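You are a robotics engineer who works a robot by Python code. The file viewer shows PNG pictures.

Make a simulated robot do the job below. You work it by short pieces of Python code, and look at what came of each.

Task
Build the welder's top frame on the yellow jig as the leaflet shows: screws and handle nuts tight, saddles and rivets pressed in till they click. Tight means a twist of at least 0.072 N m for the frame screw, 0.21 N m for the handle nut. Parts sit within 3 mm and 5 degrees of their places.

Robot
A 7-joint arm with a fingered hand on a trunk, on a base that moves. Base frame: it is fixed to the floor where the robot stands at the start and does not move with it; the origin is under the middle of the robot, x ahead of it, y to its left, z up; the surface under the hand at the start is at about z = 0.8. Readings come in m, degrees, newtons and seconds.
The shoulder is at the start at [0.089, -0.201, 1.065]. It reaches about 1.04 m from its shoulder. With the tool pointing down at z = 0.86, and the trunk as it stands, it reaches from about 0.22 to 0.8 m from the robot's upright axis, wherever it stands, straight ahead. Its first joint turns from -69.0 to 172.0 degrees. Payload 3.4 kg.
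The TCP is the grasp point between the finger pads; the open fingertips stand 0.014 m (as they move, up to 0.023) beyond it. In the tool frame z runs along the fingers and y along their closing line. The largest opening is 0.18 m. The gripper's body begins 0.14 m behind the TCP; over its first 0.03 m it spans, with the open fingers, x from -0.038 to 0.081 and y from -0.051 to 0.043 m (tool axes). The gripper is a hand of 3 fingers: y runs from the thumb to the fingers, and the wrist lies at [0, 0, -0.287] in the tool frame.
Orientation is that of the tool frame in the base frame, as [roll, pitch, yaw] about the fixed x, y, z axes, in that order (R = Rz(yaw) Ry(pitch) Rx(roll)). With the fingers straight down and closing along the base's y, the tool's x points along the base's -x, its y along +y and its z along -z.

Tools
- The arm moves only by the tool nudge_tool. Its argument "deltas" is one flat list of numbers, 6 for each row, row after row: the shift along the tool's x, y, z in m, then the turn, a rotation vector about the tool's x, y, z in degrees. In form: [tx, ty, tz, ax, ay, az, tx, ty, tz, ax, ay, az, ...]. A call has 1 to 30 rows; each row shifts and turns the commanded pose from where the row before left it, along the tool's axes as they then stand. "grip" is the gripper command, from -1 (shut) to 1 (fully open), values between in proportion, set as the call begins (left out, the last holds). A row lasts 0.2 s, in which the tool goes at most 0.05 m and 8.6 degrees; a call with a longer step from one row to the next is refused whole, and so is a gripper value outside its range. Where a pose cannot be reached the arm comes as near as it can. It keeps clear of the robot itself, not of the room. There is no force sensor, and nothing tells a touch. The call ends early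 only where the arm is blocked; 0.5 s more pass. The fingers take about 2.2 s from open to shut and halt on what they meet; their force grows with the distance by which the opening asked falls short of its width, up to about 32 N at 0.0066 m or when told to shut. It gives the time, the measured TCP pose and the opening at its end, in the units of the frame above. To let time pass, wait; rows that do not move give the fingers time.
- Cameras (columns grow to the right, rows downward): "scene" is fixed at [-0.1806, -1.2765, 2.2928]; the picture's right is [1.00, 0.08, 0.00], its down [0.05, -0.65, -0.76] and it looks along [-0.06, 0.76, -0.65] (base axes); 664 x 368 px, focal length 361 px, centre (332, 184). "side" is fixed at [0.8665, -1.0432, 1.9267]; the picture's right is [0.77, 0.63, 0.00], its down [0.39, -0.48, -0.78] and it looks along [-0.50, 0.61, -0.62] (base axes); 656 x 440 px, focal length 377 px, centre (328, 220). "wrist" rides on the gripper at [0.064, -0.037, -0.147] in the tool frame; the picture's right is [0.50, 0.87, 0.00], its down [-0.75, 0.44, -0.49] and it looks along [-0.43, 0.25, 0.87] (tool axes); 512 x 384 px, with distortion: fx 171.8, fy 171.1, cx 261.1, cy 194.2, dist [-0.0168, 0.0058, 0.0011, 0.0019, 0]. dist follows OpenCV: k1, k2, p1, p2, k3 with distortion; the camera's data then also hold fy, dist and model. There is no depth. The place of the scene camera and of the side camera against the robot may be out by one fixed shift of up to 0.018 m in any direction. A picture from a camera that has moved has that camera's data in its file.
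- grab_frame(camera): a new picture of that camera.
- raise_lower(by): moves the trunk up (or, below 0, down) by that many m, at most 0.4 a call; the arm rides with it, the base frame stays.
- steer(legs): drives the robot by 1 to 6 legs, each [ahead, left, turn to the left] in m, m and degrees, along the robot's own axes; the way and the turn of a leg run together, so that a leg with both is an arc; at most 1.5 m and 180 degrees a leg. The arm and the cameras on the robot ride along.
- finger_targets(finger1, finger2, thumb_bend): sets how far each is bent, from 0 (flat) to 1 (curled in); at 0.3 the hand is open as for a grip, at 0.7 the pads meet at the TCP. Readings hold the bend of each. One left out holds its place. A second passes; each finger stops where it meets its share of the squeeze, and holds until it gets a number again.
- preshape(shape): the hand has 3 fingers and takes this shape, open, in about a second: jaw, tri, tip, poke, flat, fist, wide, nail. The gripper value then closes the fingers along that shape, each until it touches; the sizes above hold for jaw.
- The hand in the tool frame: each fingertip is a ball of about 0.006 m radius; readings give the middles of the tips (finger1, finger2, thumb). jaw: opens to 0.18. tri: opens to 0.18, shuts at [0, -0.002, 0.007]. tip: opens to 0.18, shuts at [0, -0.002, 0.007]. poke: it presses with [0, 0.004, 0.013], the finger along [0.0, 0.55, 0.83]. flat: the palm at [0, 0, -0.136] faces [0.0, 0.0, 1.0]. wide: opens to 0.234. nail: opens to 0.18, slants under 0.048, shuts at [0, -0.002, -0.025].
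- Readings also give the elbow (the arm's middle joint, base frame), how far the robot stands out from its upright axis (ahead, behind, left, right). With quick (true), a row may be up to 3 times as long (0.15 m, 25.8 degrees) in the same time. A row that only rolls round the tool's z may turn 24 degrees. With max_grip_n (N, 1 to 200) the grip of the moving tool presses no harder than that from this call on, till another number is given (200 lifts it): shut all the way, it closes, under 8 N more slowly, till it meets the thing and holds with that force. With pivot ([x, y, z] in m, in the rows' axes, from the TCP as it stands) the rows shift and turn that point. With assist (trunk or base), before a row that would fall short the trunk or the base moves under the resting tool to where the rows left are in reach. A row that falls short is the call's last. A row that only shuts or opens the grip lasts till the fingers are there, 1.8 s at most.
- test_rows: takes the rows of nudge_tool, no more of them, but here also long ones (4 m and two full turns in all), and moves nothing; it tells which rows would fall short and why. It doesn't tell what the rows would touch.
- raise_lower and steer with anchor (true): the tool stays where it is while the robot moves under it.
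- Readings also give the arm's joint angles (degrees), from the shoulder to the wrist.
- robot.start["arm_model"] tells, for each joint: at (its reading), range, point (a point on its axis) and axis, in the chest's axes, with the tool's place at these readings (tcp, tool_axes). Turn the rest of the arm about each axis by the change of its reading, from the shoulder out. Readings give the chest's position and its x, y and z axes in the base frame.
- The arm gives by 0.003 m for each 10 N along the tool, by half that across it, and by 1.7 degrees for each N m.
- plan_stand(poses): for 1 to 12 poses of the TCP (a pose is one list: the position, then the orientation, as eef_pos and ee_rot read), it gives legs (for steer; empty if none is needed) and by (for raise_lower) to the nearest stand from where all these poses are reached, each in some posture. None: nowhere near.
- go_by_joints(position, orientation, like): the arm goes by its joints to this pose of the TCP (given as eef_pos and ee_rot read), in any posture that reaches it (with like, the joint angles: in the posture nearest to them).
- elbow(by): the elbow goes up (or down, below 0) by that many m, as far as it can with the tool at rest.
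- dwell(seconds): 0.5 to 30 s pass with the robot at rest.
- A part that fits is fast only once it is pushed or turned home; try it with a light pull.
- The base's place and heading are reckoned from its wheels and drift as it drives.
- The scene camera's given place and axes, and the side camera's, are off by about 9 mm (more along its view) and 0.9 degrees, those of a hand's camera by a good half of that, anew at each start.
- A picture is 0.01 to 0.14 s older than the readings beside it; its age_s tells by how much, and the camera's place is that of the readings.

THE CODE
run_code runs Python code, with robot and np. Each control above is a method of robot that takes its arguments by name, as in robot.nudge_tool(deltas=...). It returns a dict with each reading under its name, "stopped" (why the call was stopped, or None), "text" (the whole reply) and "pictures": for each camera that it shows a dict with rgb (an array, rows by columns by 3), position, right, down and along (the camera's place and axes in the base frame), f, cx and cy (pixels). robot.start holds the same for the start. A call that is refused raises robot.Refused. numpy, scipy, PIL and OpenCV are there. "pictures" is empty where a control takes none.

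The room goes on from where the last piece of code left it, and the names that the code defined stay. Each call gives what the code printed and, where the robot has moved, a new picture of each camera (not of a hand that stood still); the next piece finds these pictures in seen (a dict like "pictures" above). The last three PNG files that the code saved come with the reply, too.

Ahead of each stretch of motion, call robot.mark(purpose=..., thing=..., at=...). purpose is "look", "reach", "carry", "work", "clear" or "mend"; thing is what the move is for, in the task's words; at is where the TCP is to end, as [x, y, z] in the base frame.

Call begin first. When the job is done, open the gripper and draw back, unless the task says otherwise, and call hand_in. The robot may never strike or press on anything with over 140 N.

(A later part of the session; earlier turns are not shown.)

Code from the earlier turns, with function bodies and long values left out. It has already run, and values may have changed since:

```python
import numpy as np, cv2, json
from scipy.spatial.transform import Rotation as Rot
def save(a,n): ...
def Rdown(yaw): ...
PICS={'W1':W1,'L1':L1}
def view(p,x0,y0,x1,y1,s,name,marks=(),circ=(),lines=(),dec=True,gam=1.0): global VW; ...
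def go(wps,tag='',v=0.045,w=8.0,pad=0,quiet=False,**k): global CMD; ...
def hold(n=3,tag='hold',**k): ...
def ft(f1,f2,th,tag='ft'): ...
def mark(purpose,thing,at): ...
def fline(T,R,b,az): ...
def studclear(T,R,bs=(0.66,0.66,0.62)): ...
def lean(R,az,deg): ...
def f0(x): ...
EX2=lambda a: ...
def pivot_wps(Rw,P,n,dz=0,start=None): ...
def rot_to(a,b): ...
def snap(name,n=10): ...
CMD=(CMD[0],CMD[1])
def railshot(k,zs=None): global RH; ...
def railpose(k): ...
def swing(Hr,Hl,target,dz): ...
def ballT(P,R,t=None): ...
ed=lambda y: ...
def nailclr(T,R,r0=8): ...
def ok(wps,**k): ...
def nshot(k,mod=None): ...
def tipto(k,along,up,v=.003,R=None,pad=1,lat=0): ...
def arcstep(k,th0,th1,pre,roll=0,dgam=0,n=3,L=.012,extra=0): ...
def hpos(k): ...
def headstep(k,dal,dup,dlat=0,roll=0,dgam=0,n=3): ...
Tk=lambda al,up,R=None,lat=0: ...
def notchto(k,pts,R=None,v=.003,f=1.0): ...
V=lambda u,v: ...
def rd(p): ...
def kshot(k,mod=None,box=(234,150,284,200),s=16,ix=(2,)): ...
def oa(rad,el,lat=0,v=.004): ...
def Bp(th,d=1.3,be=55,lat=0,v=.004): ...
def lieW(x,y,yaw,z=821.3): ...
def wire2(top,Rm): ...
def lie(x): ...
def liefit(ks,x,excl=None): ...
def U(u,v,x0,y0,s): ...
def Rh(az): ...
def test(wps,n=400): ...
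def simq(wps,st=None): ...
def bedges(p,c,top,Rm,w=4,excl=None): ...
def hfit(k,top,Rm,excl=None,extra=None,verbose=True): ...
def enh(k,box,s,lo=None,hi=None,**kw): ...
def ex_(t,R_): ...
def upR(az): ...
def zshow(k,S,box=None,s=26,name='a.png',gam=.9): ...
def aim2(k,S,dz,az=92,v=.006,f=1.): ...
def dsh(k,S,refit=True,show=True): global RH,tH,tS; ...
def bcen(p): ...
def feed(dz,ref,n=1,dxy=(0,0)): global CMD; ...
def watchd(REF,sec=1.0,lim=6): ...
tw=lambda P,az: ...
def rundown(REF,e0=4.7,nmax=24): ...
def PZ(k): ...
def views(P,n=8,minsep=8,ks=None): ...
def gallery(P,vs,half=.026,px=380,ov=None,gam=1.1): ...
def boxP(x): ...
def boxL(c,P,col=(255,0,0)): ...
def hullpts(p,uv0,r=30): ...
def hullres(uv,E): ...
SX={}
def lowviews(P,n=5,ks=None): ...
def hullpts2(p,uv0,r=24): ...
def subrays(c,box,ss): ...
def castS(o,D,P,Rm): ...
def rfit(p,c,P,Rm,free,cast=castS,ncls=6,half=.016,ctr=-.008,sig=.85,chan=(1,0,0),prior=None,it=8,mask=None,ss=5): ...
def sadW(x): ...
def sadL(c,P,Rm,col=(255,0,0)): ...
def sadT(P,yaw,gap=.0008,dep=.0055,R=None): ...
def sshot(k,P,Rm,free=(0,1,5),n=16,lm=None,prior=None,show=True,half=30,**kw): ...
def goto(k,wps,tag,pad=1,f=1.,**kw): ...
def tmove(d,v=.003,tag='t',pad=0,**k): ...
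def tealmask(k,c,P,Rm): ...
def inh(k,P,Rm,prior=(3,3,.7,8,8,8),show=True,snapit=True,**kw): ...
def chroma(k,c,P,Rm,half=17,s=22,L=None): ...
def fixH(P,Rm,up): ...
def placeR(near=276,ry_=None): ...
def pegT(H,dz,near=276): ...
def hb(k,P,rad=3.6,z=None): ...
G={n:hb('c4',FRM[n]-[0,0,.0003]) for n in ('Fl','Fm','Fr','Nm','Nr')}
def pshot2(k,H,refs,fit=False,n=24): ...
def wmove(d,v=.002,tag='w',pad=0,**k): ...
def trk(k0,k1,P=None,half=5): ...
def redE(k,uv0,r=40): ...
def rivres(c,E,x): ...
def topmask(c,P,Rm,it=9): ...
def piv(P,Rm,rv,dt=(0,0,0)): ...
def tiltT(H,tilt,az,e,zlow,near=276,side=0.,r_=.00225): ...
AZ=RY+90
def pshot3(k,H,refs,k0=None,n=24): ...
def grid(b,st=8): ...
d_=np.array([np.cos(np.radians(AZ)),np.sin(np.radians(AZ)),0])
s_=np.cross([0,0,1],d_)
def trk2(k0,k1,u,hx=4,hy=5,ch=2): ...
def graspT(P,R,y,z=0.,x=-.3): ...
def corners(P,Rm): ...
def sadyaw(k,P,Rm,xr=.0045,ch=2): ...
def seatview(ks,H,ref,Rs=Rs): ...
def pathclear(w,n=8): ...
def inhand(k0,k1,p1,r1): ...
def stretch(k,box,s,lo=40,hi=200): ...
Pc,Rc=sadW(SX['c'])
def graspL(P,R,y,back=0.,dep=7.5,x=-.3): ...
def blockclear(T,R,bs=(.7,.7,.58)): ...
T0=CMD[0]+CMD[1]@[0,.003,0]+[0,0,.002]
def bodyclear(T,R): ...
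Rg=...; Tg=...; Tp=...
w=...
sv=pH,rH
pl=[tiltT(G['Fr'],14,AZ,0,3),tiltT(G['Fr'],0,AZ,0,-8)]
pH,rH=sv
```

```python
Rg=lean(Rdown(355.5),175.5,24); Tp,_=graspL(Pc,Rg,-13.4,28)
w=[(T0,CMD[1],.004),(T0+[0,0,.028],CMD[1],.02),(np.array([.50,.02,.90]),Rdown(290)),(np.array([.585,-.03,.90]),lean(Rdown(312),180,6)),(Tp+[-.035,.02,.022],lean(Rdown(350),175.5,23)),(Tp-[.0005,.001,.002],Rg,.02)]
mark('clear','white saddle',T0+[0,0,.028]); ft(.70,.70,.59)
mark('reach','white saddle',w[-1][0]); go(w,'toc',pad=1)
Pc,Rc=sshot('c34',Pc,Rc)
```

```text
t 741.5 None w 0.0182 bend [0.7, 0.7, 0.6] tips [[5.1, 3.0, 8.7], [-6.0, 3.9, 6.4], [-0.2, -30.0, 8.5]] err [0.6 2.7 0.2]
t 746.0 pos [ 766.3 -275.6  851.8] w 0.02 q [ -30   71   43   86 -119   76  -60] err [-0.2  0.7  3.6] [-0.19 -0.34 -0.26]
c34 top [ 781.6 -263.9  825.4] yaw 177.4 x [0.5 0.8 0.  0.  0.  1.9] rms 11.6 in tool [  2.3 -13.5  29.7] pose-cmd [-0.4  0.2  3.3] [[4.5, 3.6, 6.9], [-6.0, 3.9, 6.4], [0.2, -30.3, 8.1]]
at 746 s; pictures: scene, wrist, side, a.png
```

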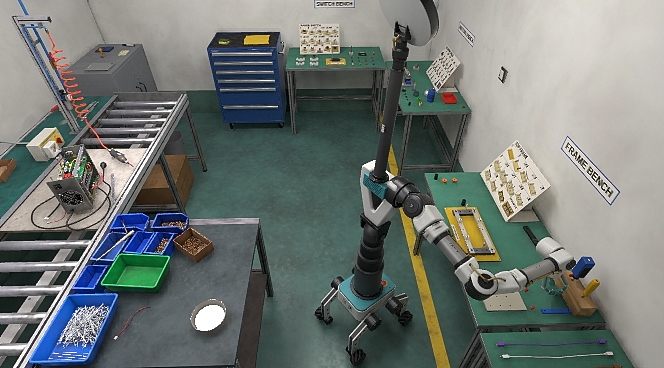

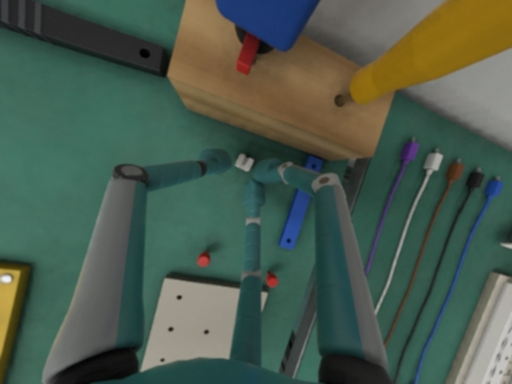

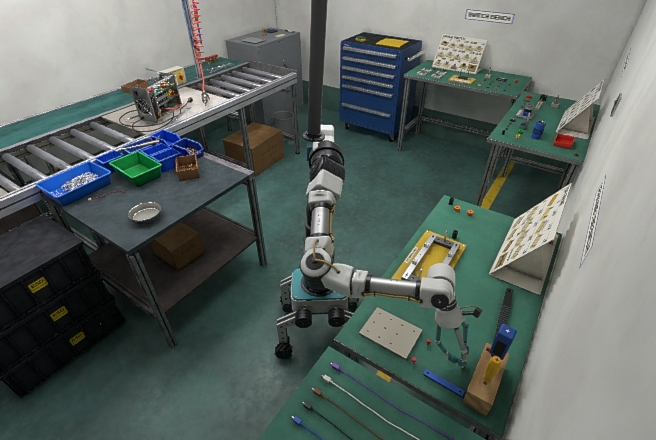

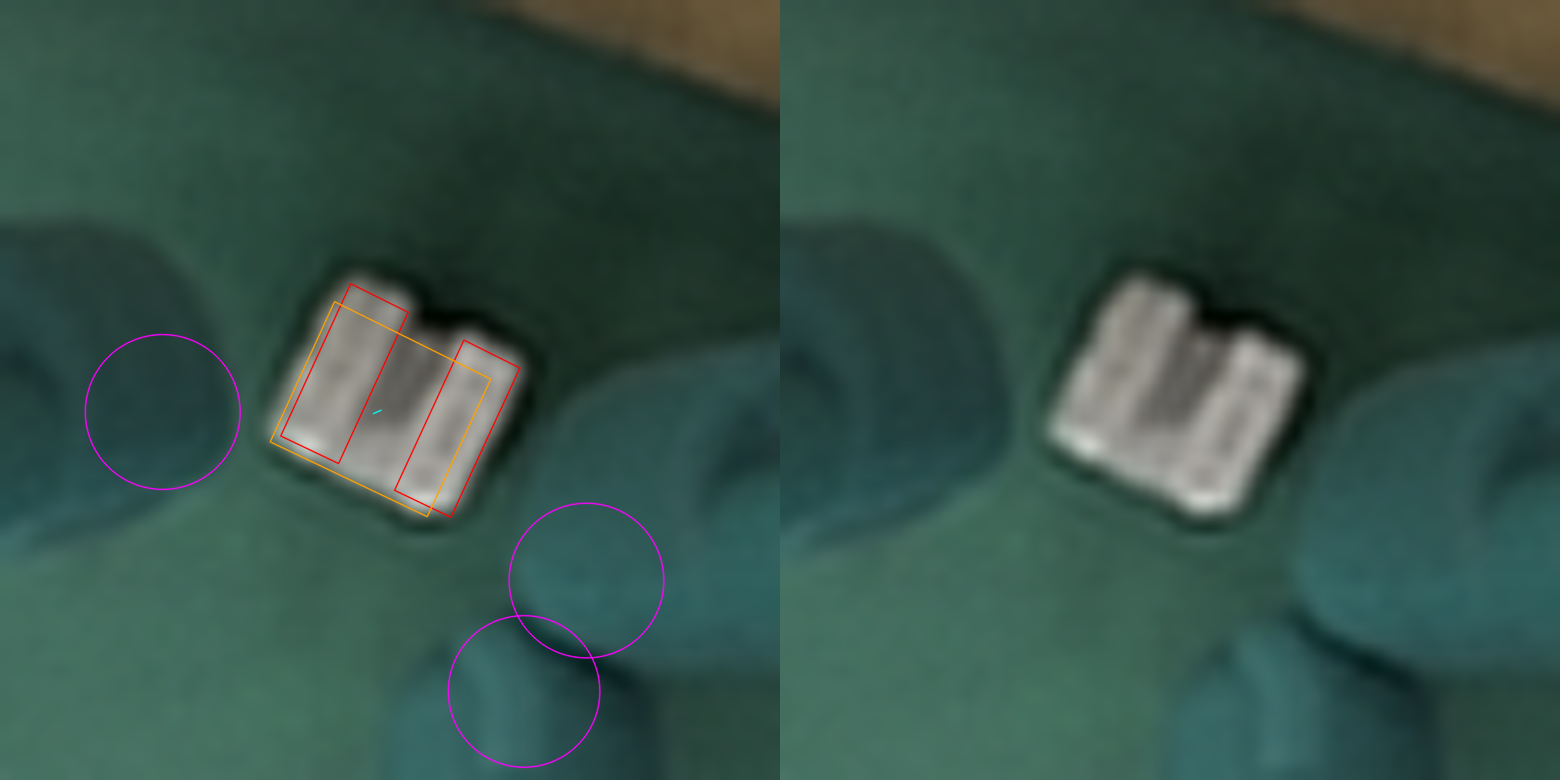

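```python
Rg=lean(Rdown(356.8),176.8,24)
w=[graspL(Pc,Rg,-13.2,13)+(.012,),graspL(Pc,Rg,-12.6,0)+(.006,)]
mark('reach','white saddle',w[-1][0]); goto('c34',w,'down',pad=1)
Pc2,Rc2=sshot('c35',Pc,Rc)
```

```text
t 747.4 pos [ 779.4 -276.4  824.7] w 0.02 q [ -27   72   37   81 -117   70  -63] err [0.8 0.2 3.3] [-0.02 -0.4  -0.19]
c35 top [ 782.1 -263.7  825.4] yaw 176.6 x [-0.5 -0.2  0.   0.   0.  -0.8] rms 12.7 in tool [  2.4 -12.8  -0.1] pose-cmd [0.7 0.1 2.8] [[4.5, 3.6, 6.9], [-6.0, 3.9, 6.4], [0.2, -30.3, 8.1]]
at 747 s; pictures: scene, wrist, side, a.png
```

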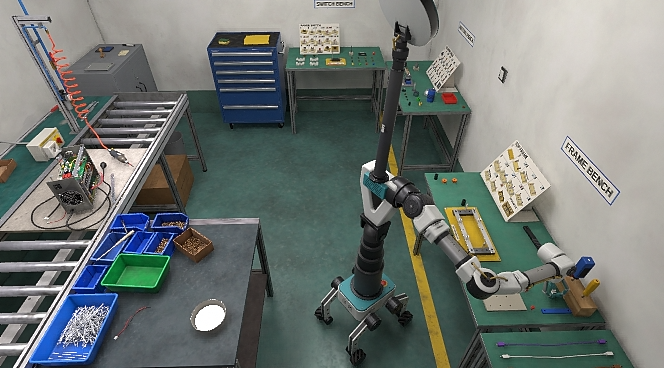

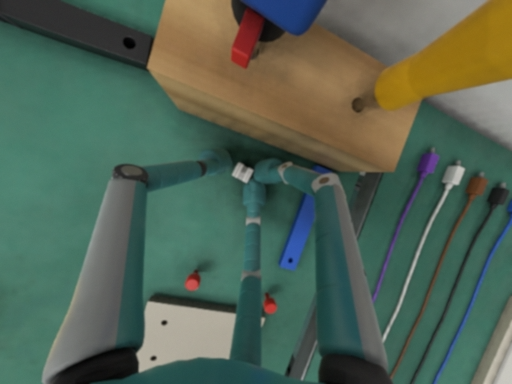

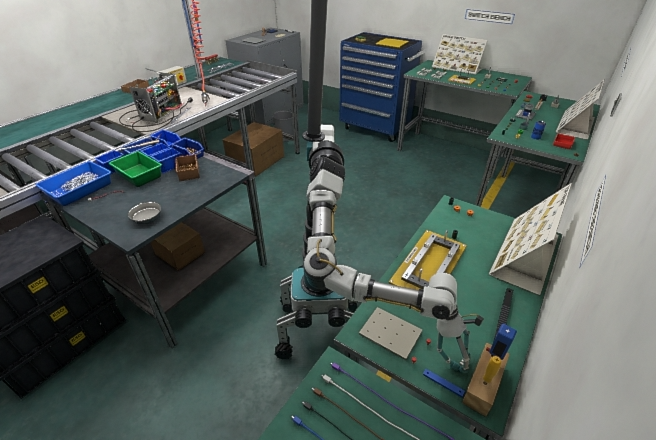

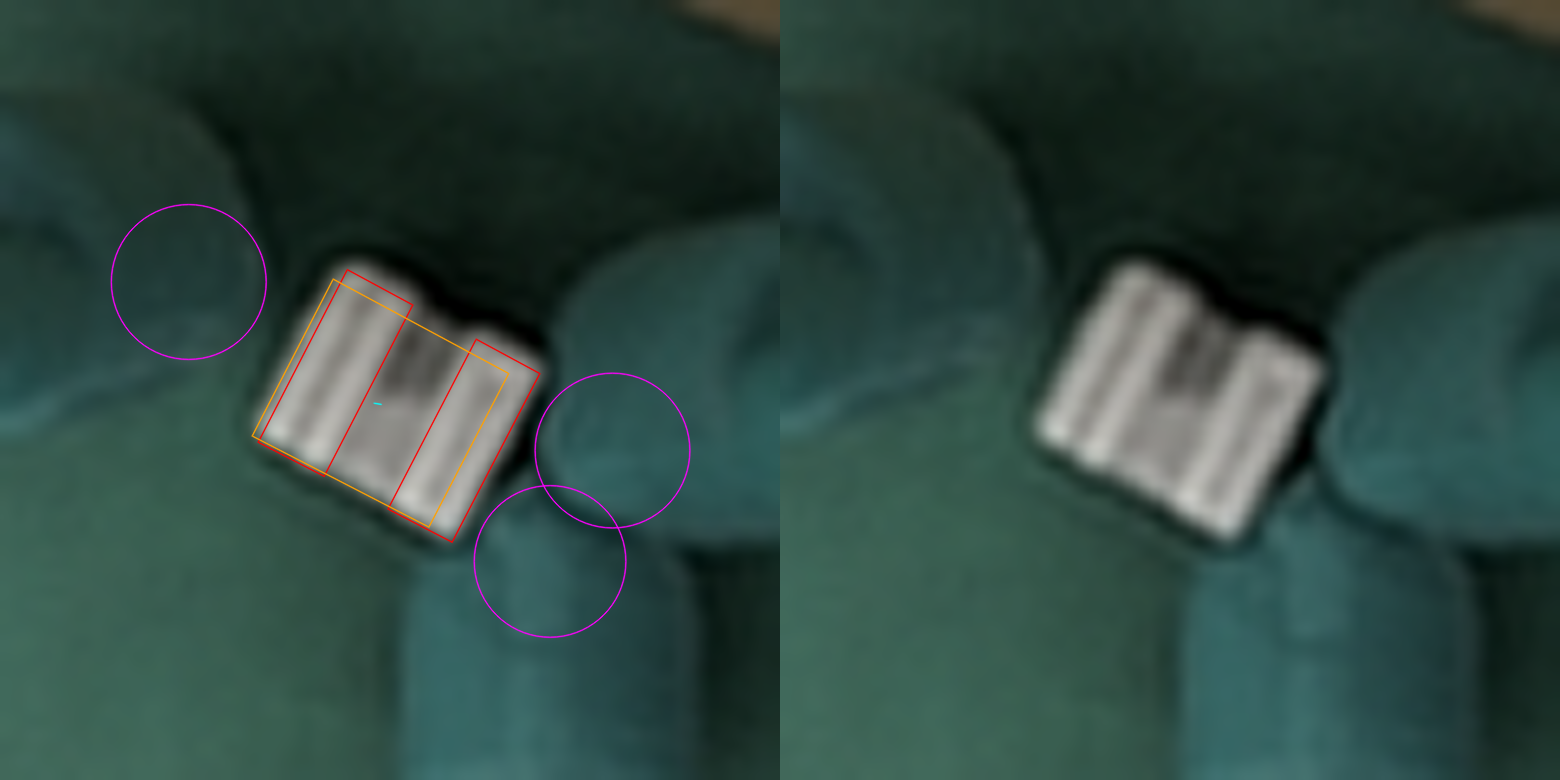

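```python
T,R=PZ('c35'); p1=R.T@(Pc2-T); r1=R.T@Rc2; print(np.round(np.degrees(r1[:2,2]),1))
ft(.70,.70,.67); hold(2)
pH,rH=inhand('c35','c36',p1,r1)
print('turn against upright',np.round(np.degrees(Rot.from_matrix(r1.T@rH).as_rotvec()),1))
box=(222,152,268,198); save(np.hstack([view(PICS[k],*box,20,None,gam=.7,lines=grid(box,4)) for k in ['c35','c36']]),'b.png')
```

```text
[23.3 -0.1]
t 748.8 None w 0.0113 bend [0.69, 0.7, 0.65] tips [[6.3, 4.5, 8.5], [-6.1, 5.4, 8.7], [0.2, -20.5, 7.6]] err [0.7 0.2 3.2]
t 749.4 w 0.0108 tips [[6.4, 3.1, 7.0], [-6.5, 2.9, 6.5], [-0.2, -21.9, 9.4]] err [0.7 0.2 3.1]
c35 top [  2.6 -12.7   0.1] up [25.2  1.4] yaw 0.4 peg [ -8.1 -13.3  22. ] sd [0.1 0.2 0.7 1.4 1.  0.8] rms 12.2 [[6.4, 3.1, 7.0], [-6.5, 2.9, 6.5], [-0.2, -21.9, 9.4]]
c36 top [ 2.7 -9.2  0. ] up [25.6 -0.9] yaw -0.0 peg [-8.2 -8.8 21.8] sd [0.1 0.3 0.7 2.2 1.1 0.9] rms 12.2 [[6.4, 3.1, 7.0], [-6.5, 2.9, 6.5], [-0.2, -21.9, 9.4]]
   topL seen [3.5  1.59] model [3.34 1.65]
   topR seen [3.34 2.18] model [3.31 1.76]
   baseL seen [3.45 1.9 ] model [3.49 2.05]
   far seen [3.52 1.96] model [3.57 1.91]
   edge seen [3.09 1.9 ] model [3.48 1.96]
unbiased top [ 2.5 -9.3 -0.2] up [23.7 -2.5] yaw -0.0 peg [-7.6 -8.3 22. ]
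turn against upright [ 2.3 -0.4  0.4]
at 749 s; pictures: scene, wrist, side, a.png, b.png
```

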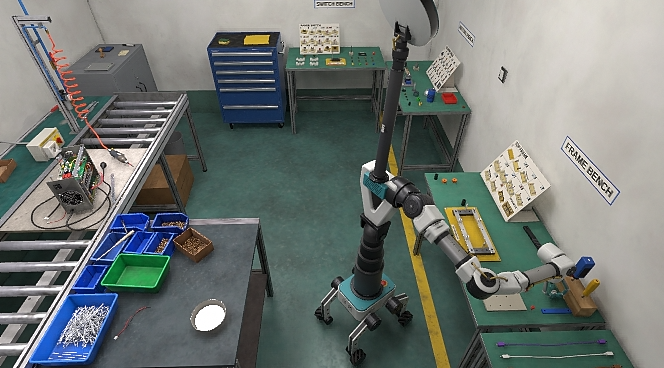

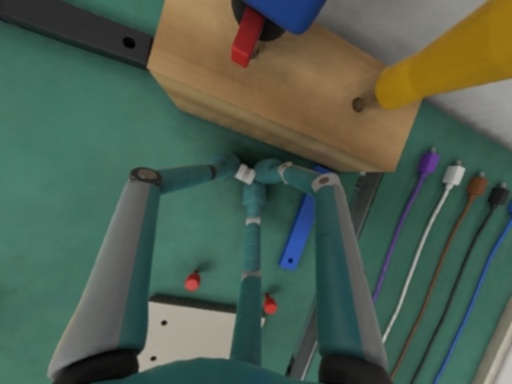

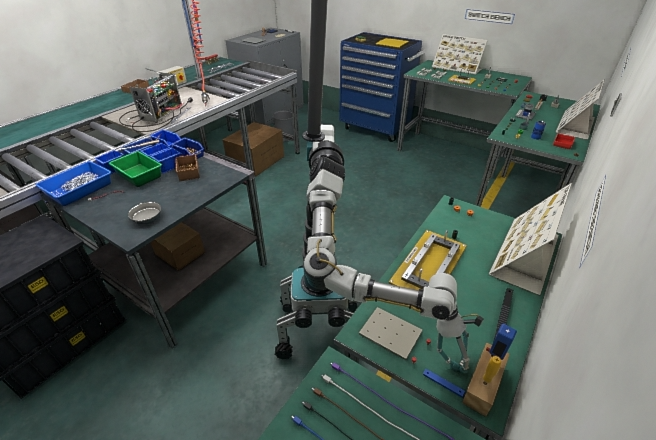

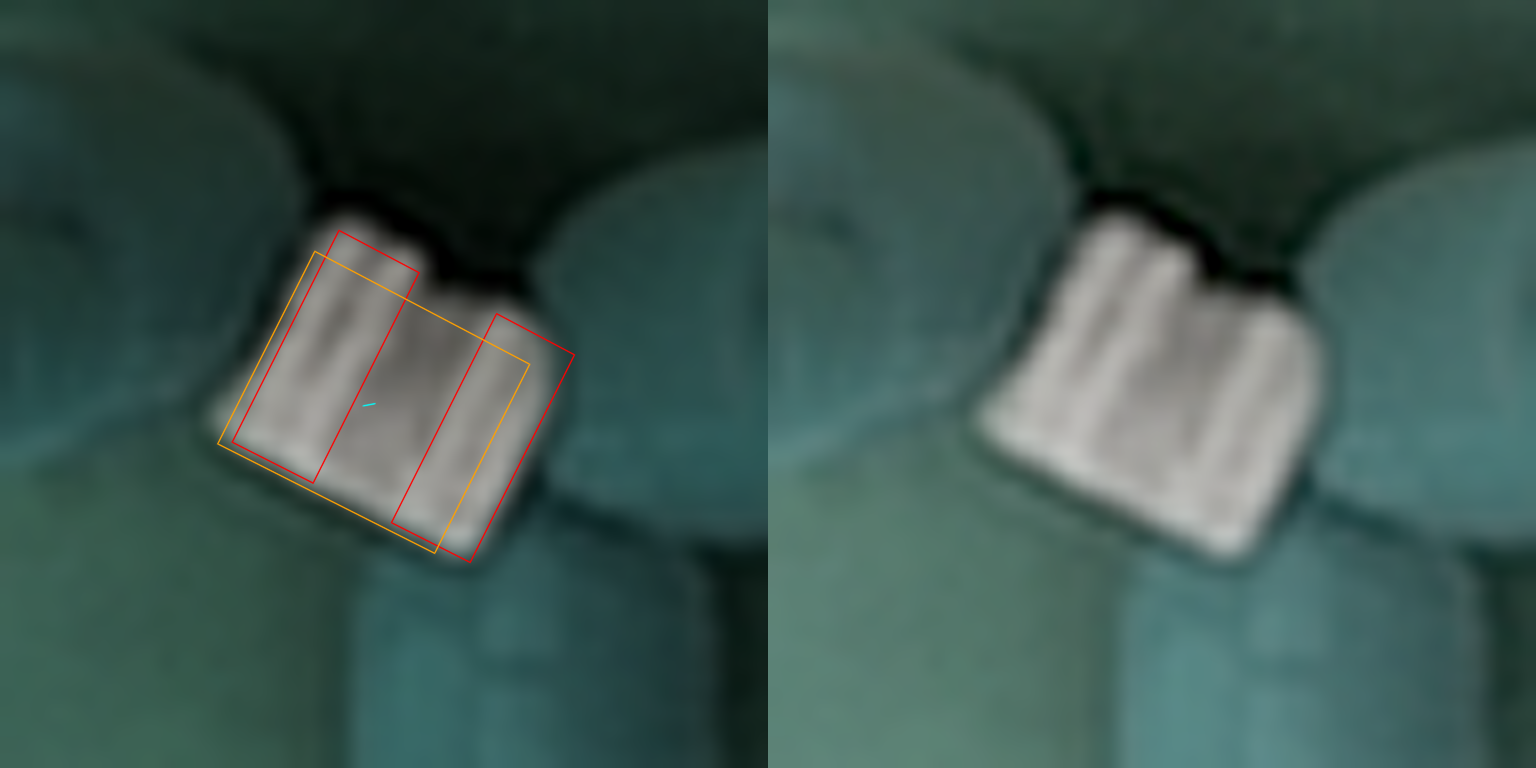

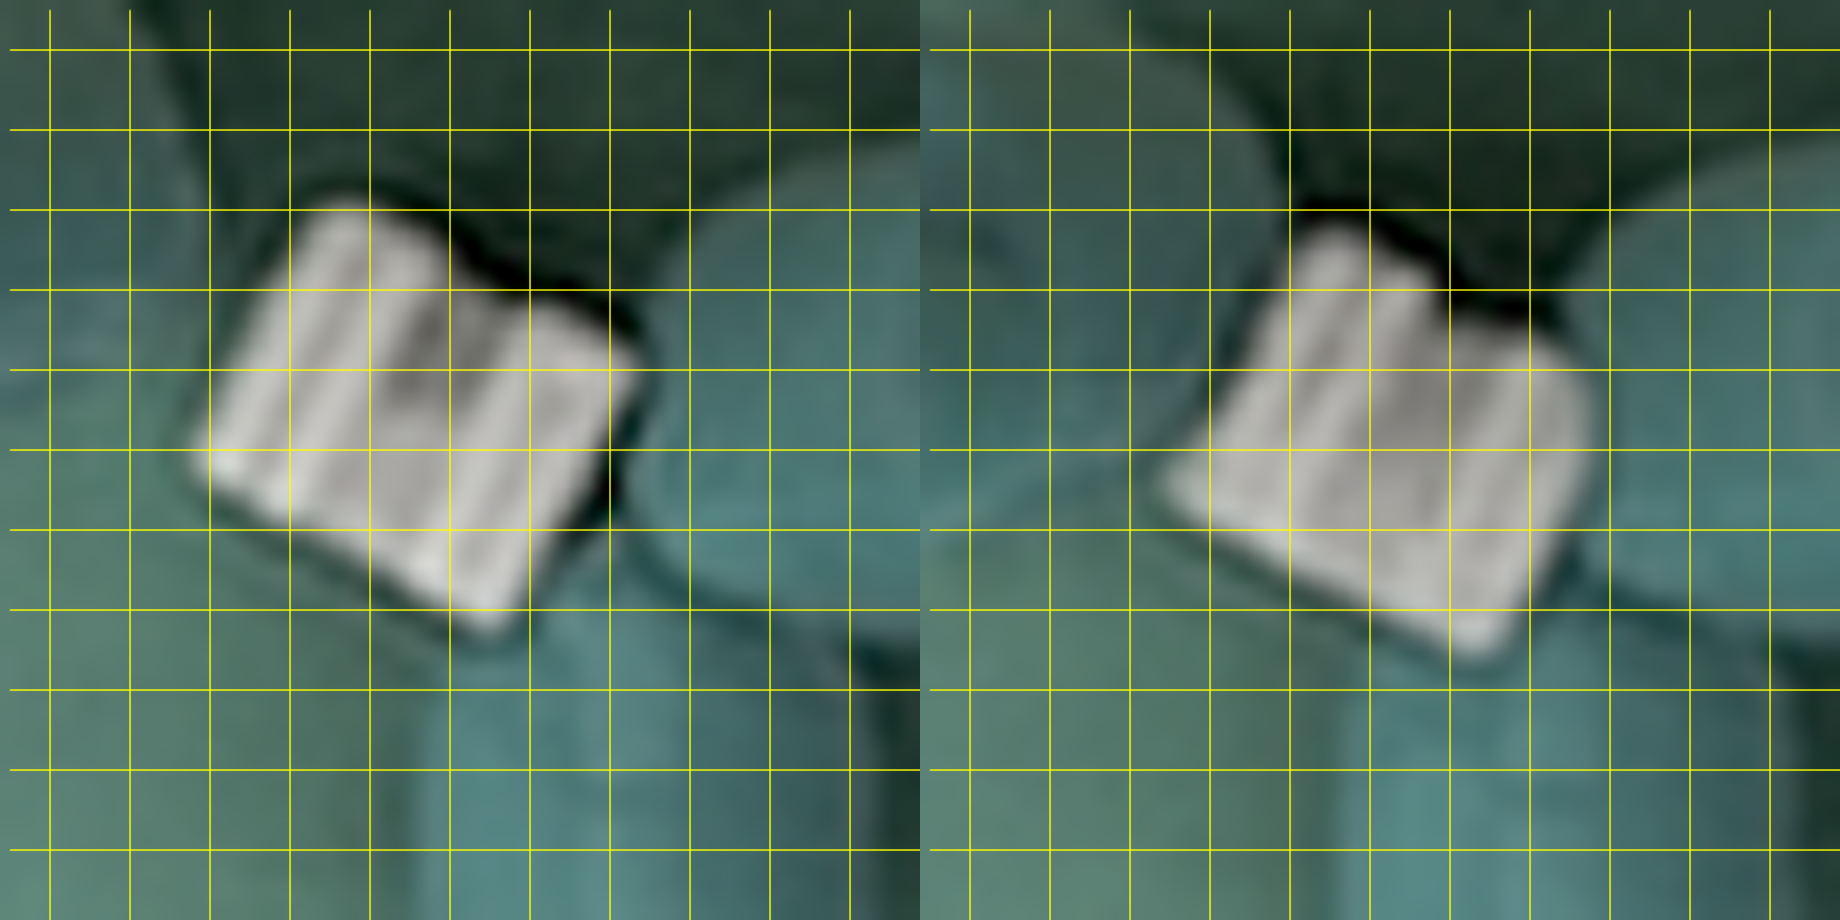

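```python
ax=r1[:,0]*np.sign(r1[0,0]); rH=Rot.from_rotvec(ax*np.radians(3.5)).as_matrix()@r1; pH=np.array([.0025,-.0093,-.0001]); print(np.round(np.degrees(rH[:2,2]),1),np.round((pH-rH[:,2]*.0244)*1e3,1))
offc=np.array([.3,1.5,1.0])*1e-3
T1,Rn=tiltT(G['Fr'],14,AZ,-2.5,3.5); T1=T1-offc
w=[(CMD[0]+[-.002,0,.012],CMD[1],.008),(CMD[0]+[-.035,.01,.05],CMD[1],.025),(np.array([.63,-.10,.90]),lean(Rdown(315),150,22)),(T1+[.022,-.012,.03],Rn),(T1+[.007,0,.010],Rn,.02),(T1,Rn,.008)]
print(ok(w),pathclear(w),[(blockclear(*x[:2]),bodyclear(*x[:2])) for x in w[:2]]); simq(w)
assert rH[1,2]>0
if ok(w) and pathclear(w)>35:
    mark('carry','white saddle',T1); go(w,'toFr',pad=1)
    Hh=pshot3('c37',G['Fr'],['Fm','Nm'],'c36')
```

```text
[23.2  3.4] [ -7.4 -10.7  22.2]
True 65.6 [([(25.8, 39.9), (40.3, 84.3), (29.8, 55.6)], 24.3), ([(61.4, 61.3), (72.0, 83.0), (61.4, 74.8)], 57.4)]
[ 777 -277  833] [ -26   73   36   80 -116   71  -63] e 0.0000 elbow [ 0.35 -0.44  1.11] min z 1.11 wrist [ 0.66 -0.27  1.1 ]
[ 744 -267  871] [ -30   69   47   90 -119   80  -60] e 0.0000 elbow [ 0.33 -0.45  1.09] min z 1.09 wrist [ 0.63 -0.26  1.13]
[ 630 -100  900] [ -35  101   31  108 -106   83   24] e 0.0000 elbow [ 0.42 -0.37  1.25] min z 1.10 wrist [ 0.54 -0.05  1.17]
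[556  17 884] [-56 132  41 100 -89  84  82] e 0.0000 elbow [ 0.48 -0.18  1.32] min z 1.27 wrist [0.5  0.13 1.14]
[541  29 864] [-59 134  41 101 -89  82  86] e 0.0000 elbow [ 0.49 -0.16  1.31] min z 1.31 wrist [0.48 0.14 1.12]
[534  29 854] [-60 135  41 101 -89  81  87] e 0.0000 elbow [ 0.49 -0.16  1.3 ] min z 1.30 wrist [0.47 0.14 1.11]
t 754.1 pos [533.6  30.4 855.3] w 0.0105 q [-58 135  38 103 -89  80  88] err [-0.3  1.7  1.2] [ 0.15 -0.11 -0.03]
c37 t 754.1 ref [[-0.1, 1.1], [0.1, 0.3]] peg-hole [ 2.1 -1.2  4.6] lean [-13.9  -1.4] yaw -0.0 pose-cmd [-0.2  1.1  1.5] [[6.4, 3.1, 7.0], [-6.5, 2.9, 6.5], [-0.2, -21.9, 9.4]]
  e -1.93 side 1.44 zlow 4.07 tilt 14.1 shift px [ 0.2  -0.61]
at 754 s; pictures: scene, wrist, side, a.png
```

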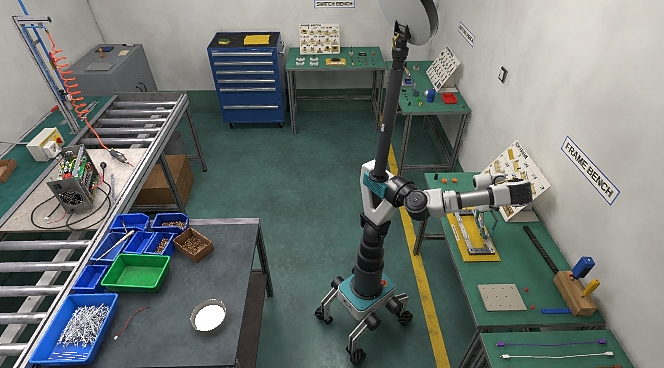

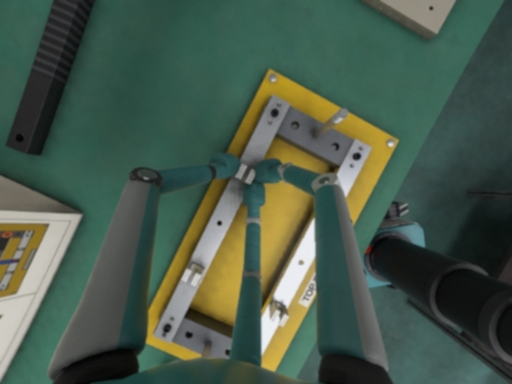

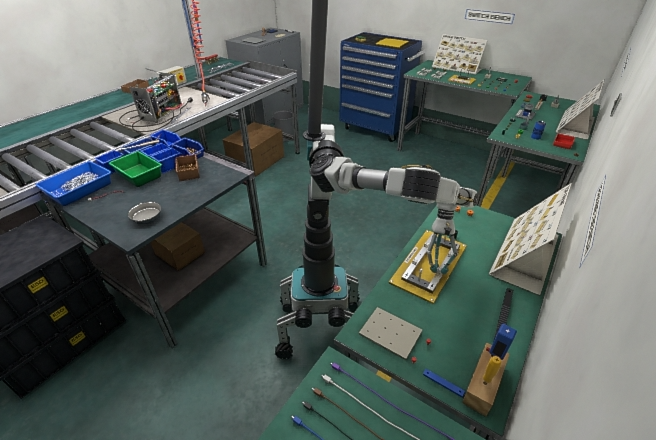

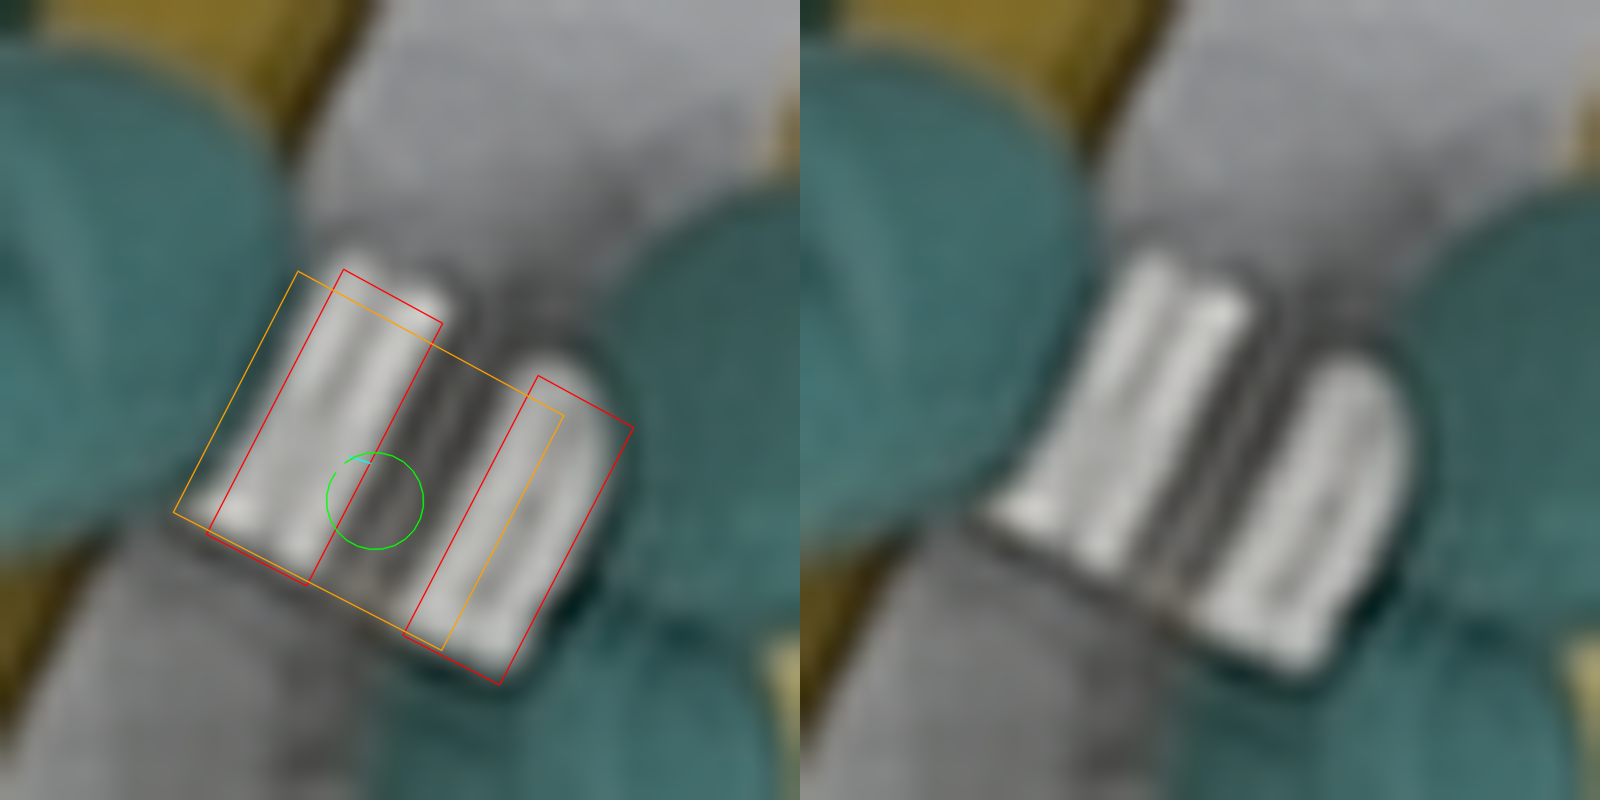

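```python
pH,rH=piv(pH,rH,(-1,0,0),(.45,0,0))
w=[tiltT(Hh,14,AZ,-1.0,.9,side=-.2)+(.002,)]
mark('carry','white saddle',w[-1][0]); goto('c37',w,'dip',pad=1)
Hh=pshot3('c38',G['Fr'],['Fm','Nm'],'c37')
```

```text
t 755.2 pos [532.7  30.9 851.7] w 0.0105 q [-58 136  38 103 -90  80  89] err [0.2 0.4 1.1] [-0.02  0.04  0.12]
c38 t 755.2 ref [[-0.0, 1.1], [-0.1, 0.6]] peg-hole [ 0.9 -0.4  1.2] lean [-13.7  -1.2] yaw 0.1 pose-cmd [-0.3  0.4  1.3] [[6.4, 3.1, 7.0], [-6.5, 2.9, 6.5], [-0.2, -21.9, 9.4]]
  e -0.83 side 0.48 zlow 0.64 tilt 13.9 shift px [ 0.01 -0.02]
at 755 s; pictures: scene, wrist, side, a.png
```

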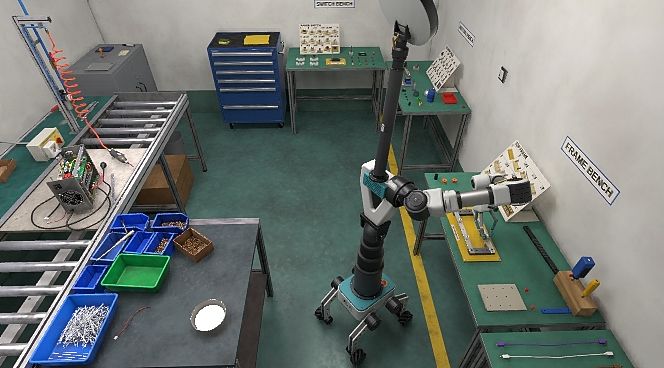

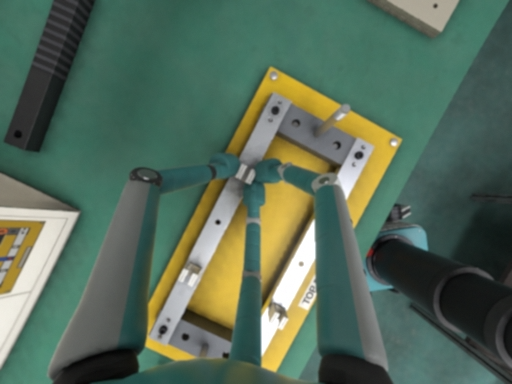

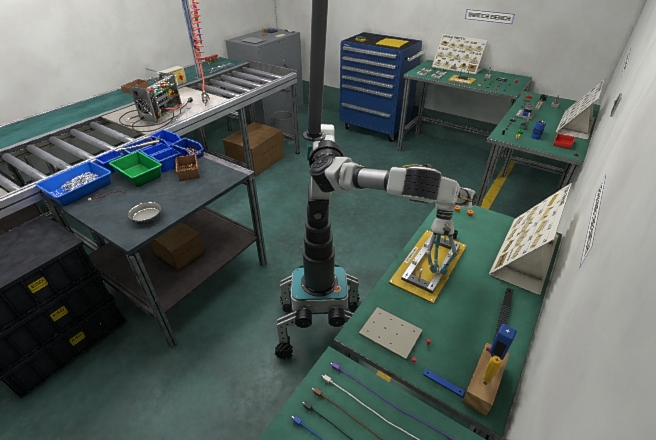

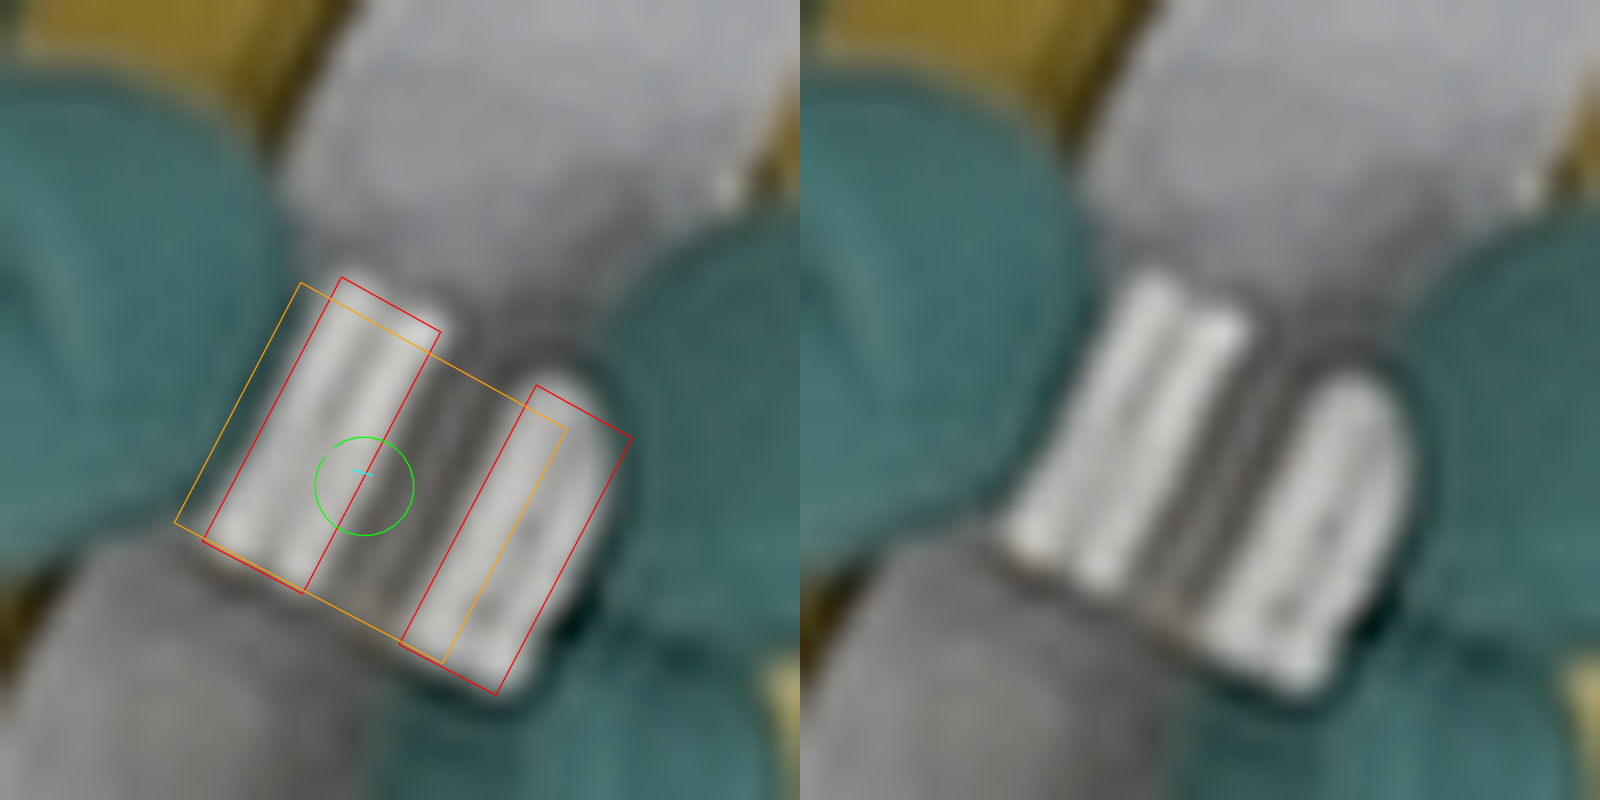

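```python
w=[tiltT(Hh,14,AZ,-.6,-1.0,side=-.1)+(.001,),tiltT(Hh,14,AZ,1.1,-2.2,side=-.2)+(.001,)]
mark('carry','white saddle',w[-1][0]); goto('c38',w,'dip',pad=1)
Hh=pshot3('c39',G['Fr'],['Fm','Nm'],'c38')
```

```text
t 756.6 pos [532.3  32.3 849.7] w 0.0084 q [-58 136  38 103 -90  79  90] err [1.8 1.3 2. ] [-0.18 -0.2  -0.23]
c39 t 756.6 ref [[-0.4, 0.9], [-0.0, 0.3]] peg-hole [ 0.6  1.1 -0.9] lean [-14.   -1.2] yaw -0.3 pose-cmd [1.1 1.4 2. ] [[6.0, 1.8, 6.8], [-5.0, 2.0, 6.0], [0.0, -19.3, 7.9]]
  e -0.74 side -1.05 zlow -1.42 tilt 14.2 shift px [-0.    0.03]
at 757 s; pictures: scene, wrist, side, a.png
```

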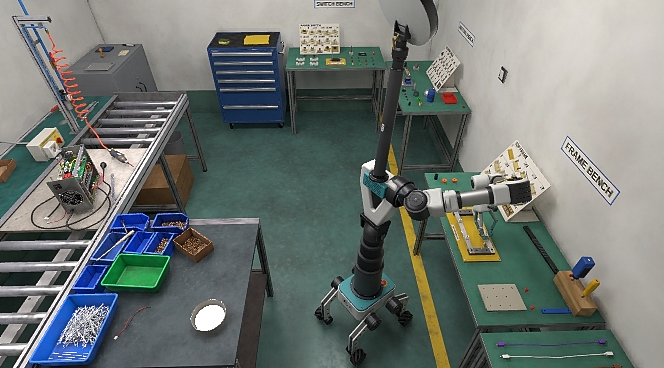

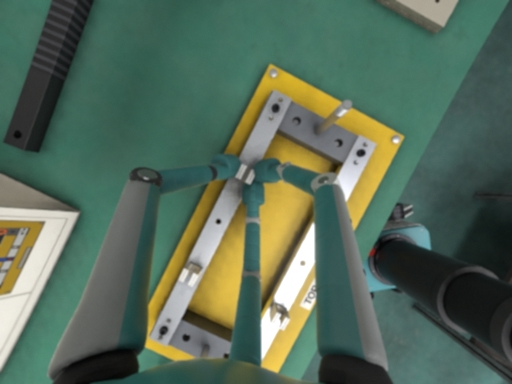

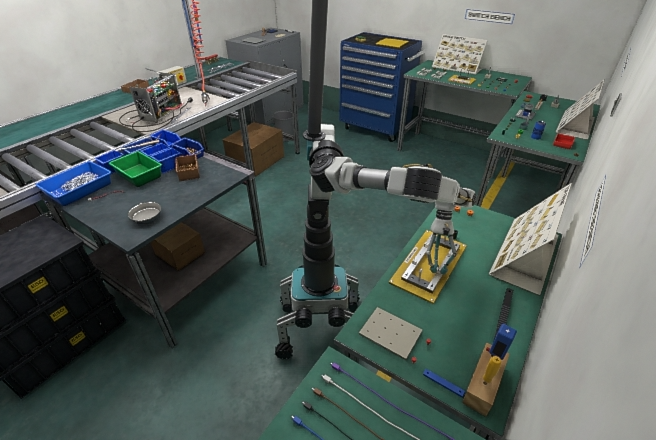

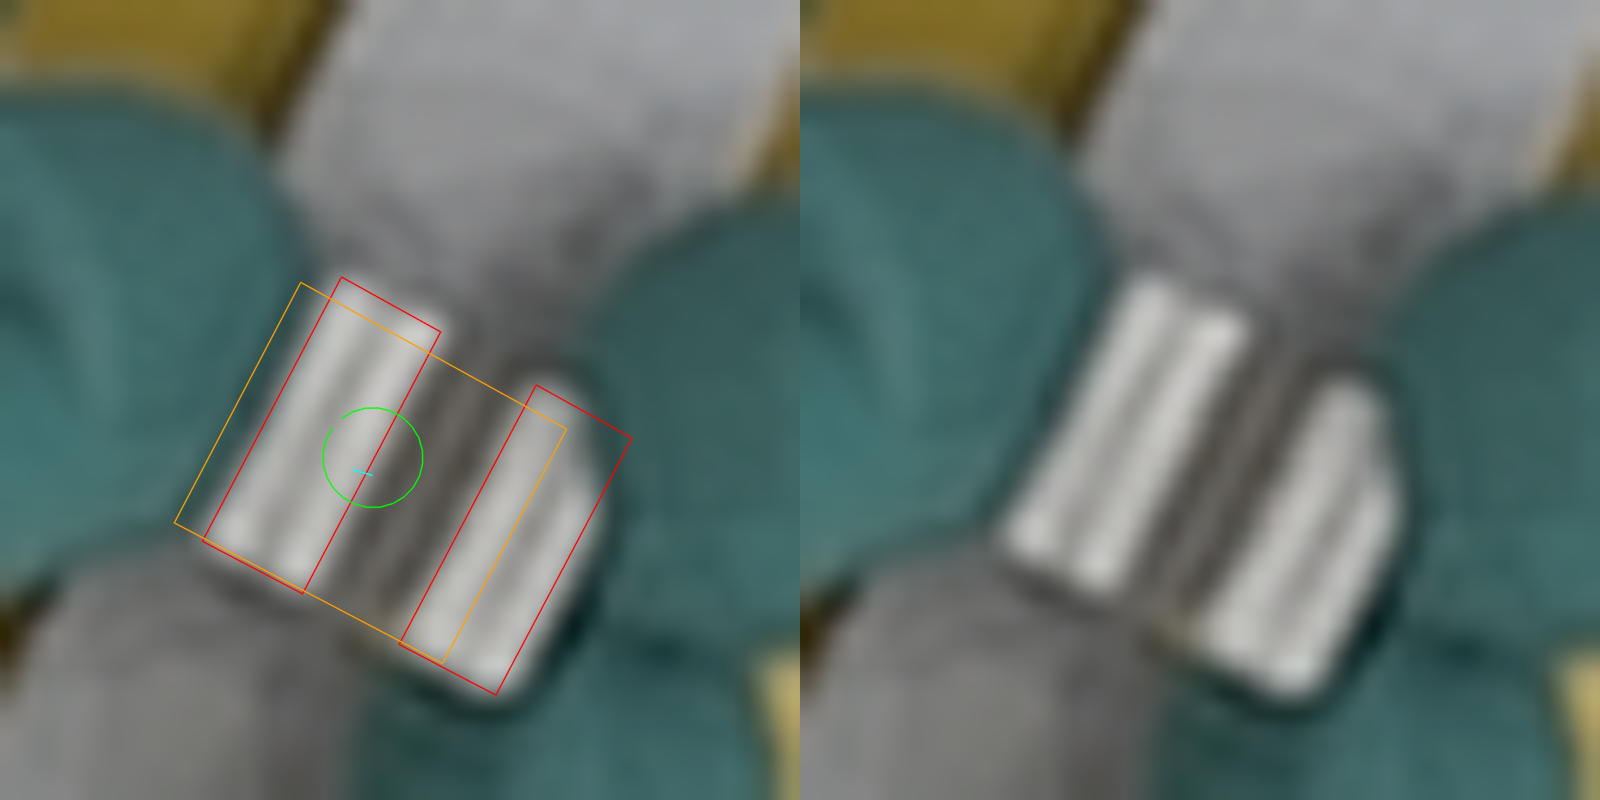

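```python
T,R=PZ('c39'); dR=CMD[1]@R.T; off=np.array([.6,1.2,1.3])*1e-3
w=[tiltT(Hh,12,AZ,.7,-2.0,side=.1),tiltT(Hh,9,AZ,.9,-2.8,side=.1)]
mark('carry','white saddle',w[-1][0]); go([(a-off,dR@b) for a,b in w],'slide',v=.001,w=3,pad=1)
Hh=pshot3('c40',G['Fr'],['Fm','Nm'],'c39')
```

```text
t 757.7 pos [532.3  30.9 850.8] w 0.0084 q [-59 135  39 100 -86  80  83] err [1.  1.  2.6] [-0.19 -0.38  0.15]
c40 t 757.7 ref [[-0.7, 0.6], [-0.7, 0.5]] peg-hole [-0.1  0.4 -0.9] lean [-9.1 -0.9] yaw 0.2 pose-cmd [1.  1.5 2.8] [[5.6, 1.5, 7.3], [-5.0, 2.0, 6.0], [-0.2, -20.7, 7.7]]
  e 0.04 side -0.40 zlow -1.29 tilt 9.2 shift px [-0.1  -0.09]
at 758 s; pictures: scene, wrist, side, a.png
```

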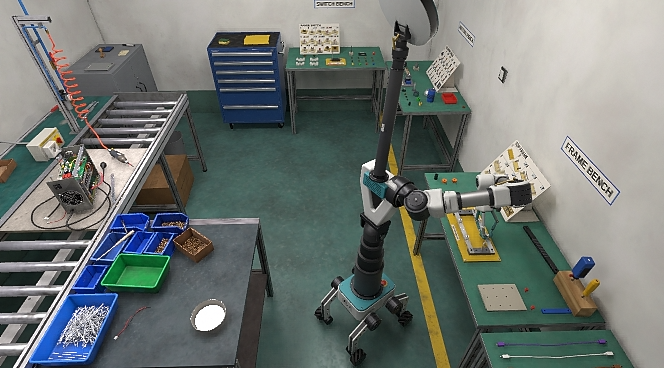

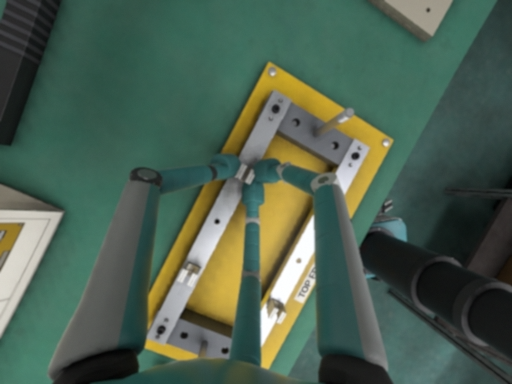

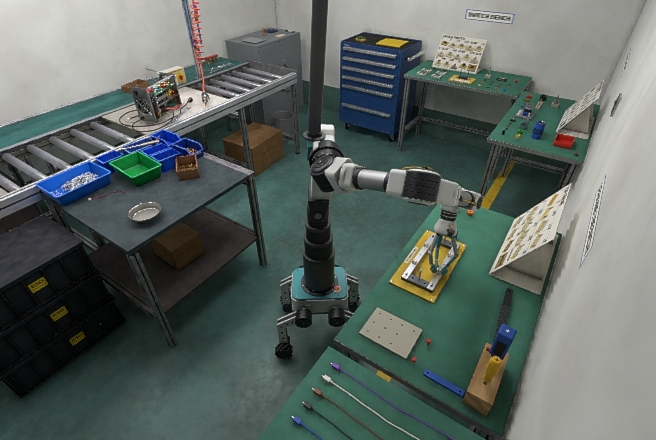

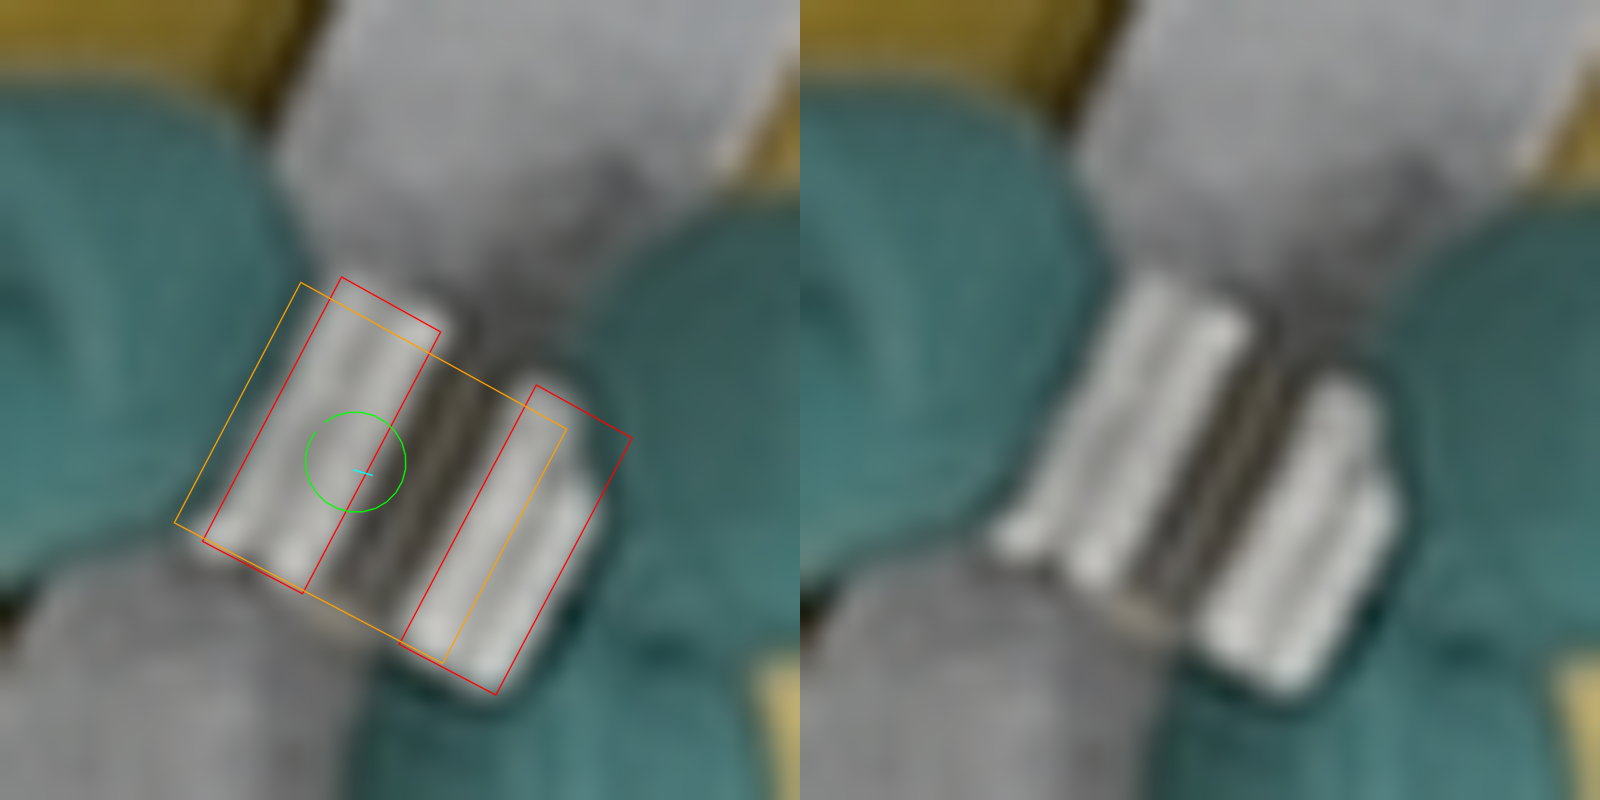

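```python
mark('carry','white saddle',CMD[0]-d_*.0022); wmove(-d_*2.2+s_*.3,v=.0008,pad=1)
Hh=pshot3('c41',G['Fr'],['Fm','Nm'],'c40')
```

```text
t 758.6 pos [533.3  31.3 850.4] w 0.0084 q [-59 135  38 100 -86  80  83] err [-0.3  1.5  2.2] [-0.19 -0.29  0.11]
c41 t 758.6 ref [[-0.7, 0.9], [-0.6, 0.8]] peg-hole [ 1.1 -0.  -2.5] lean [-9.  -0.8] yaw 0.3 pose-cmd [0.  1.5 1.2] [[5.6, 1.5, 7.3], [-5.0, 2.0, 6.0], [-0.2, -20.7, 7.7]]
  e -1.11 side 0.11 zlow -2.88 tilt 9.1 shift px [-0. -0.]
at 759 s; pictures: scene, wrist, side, a.png
```

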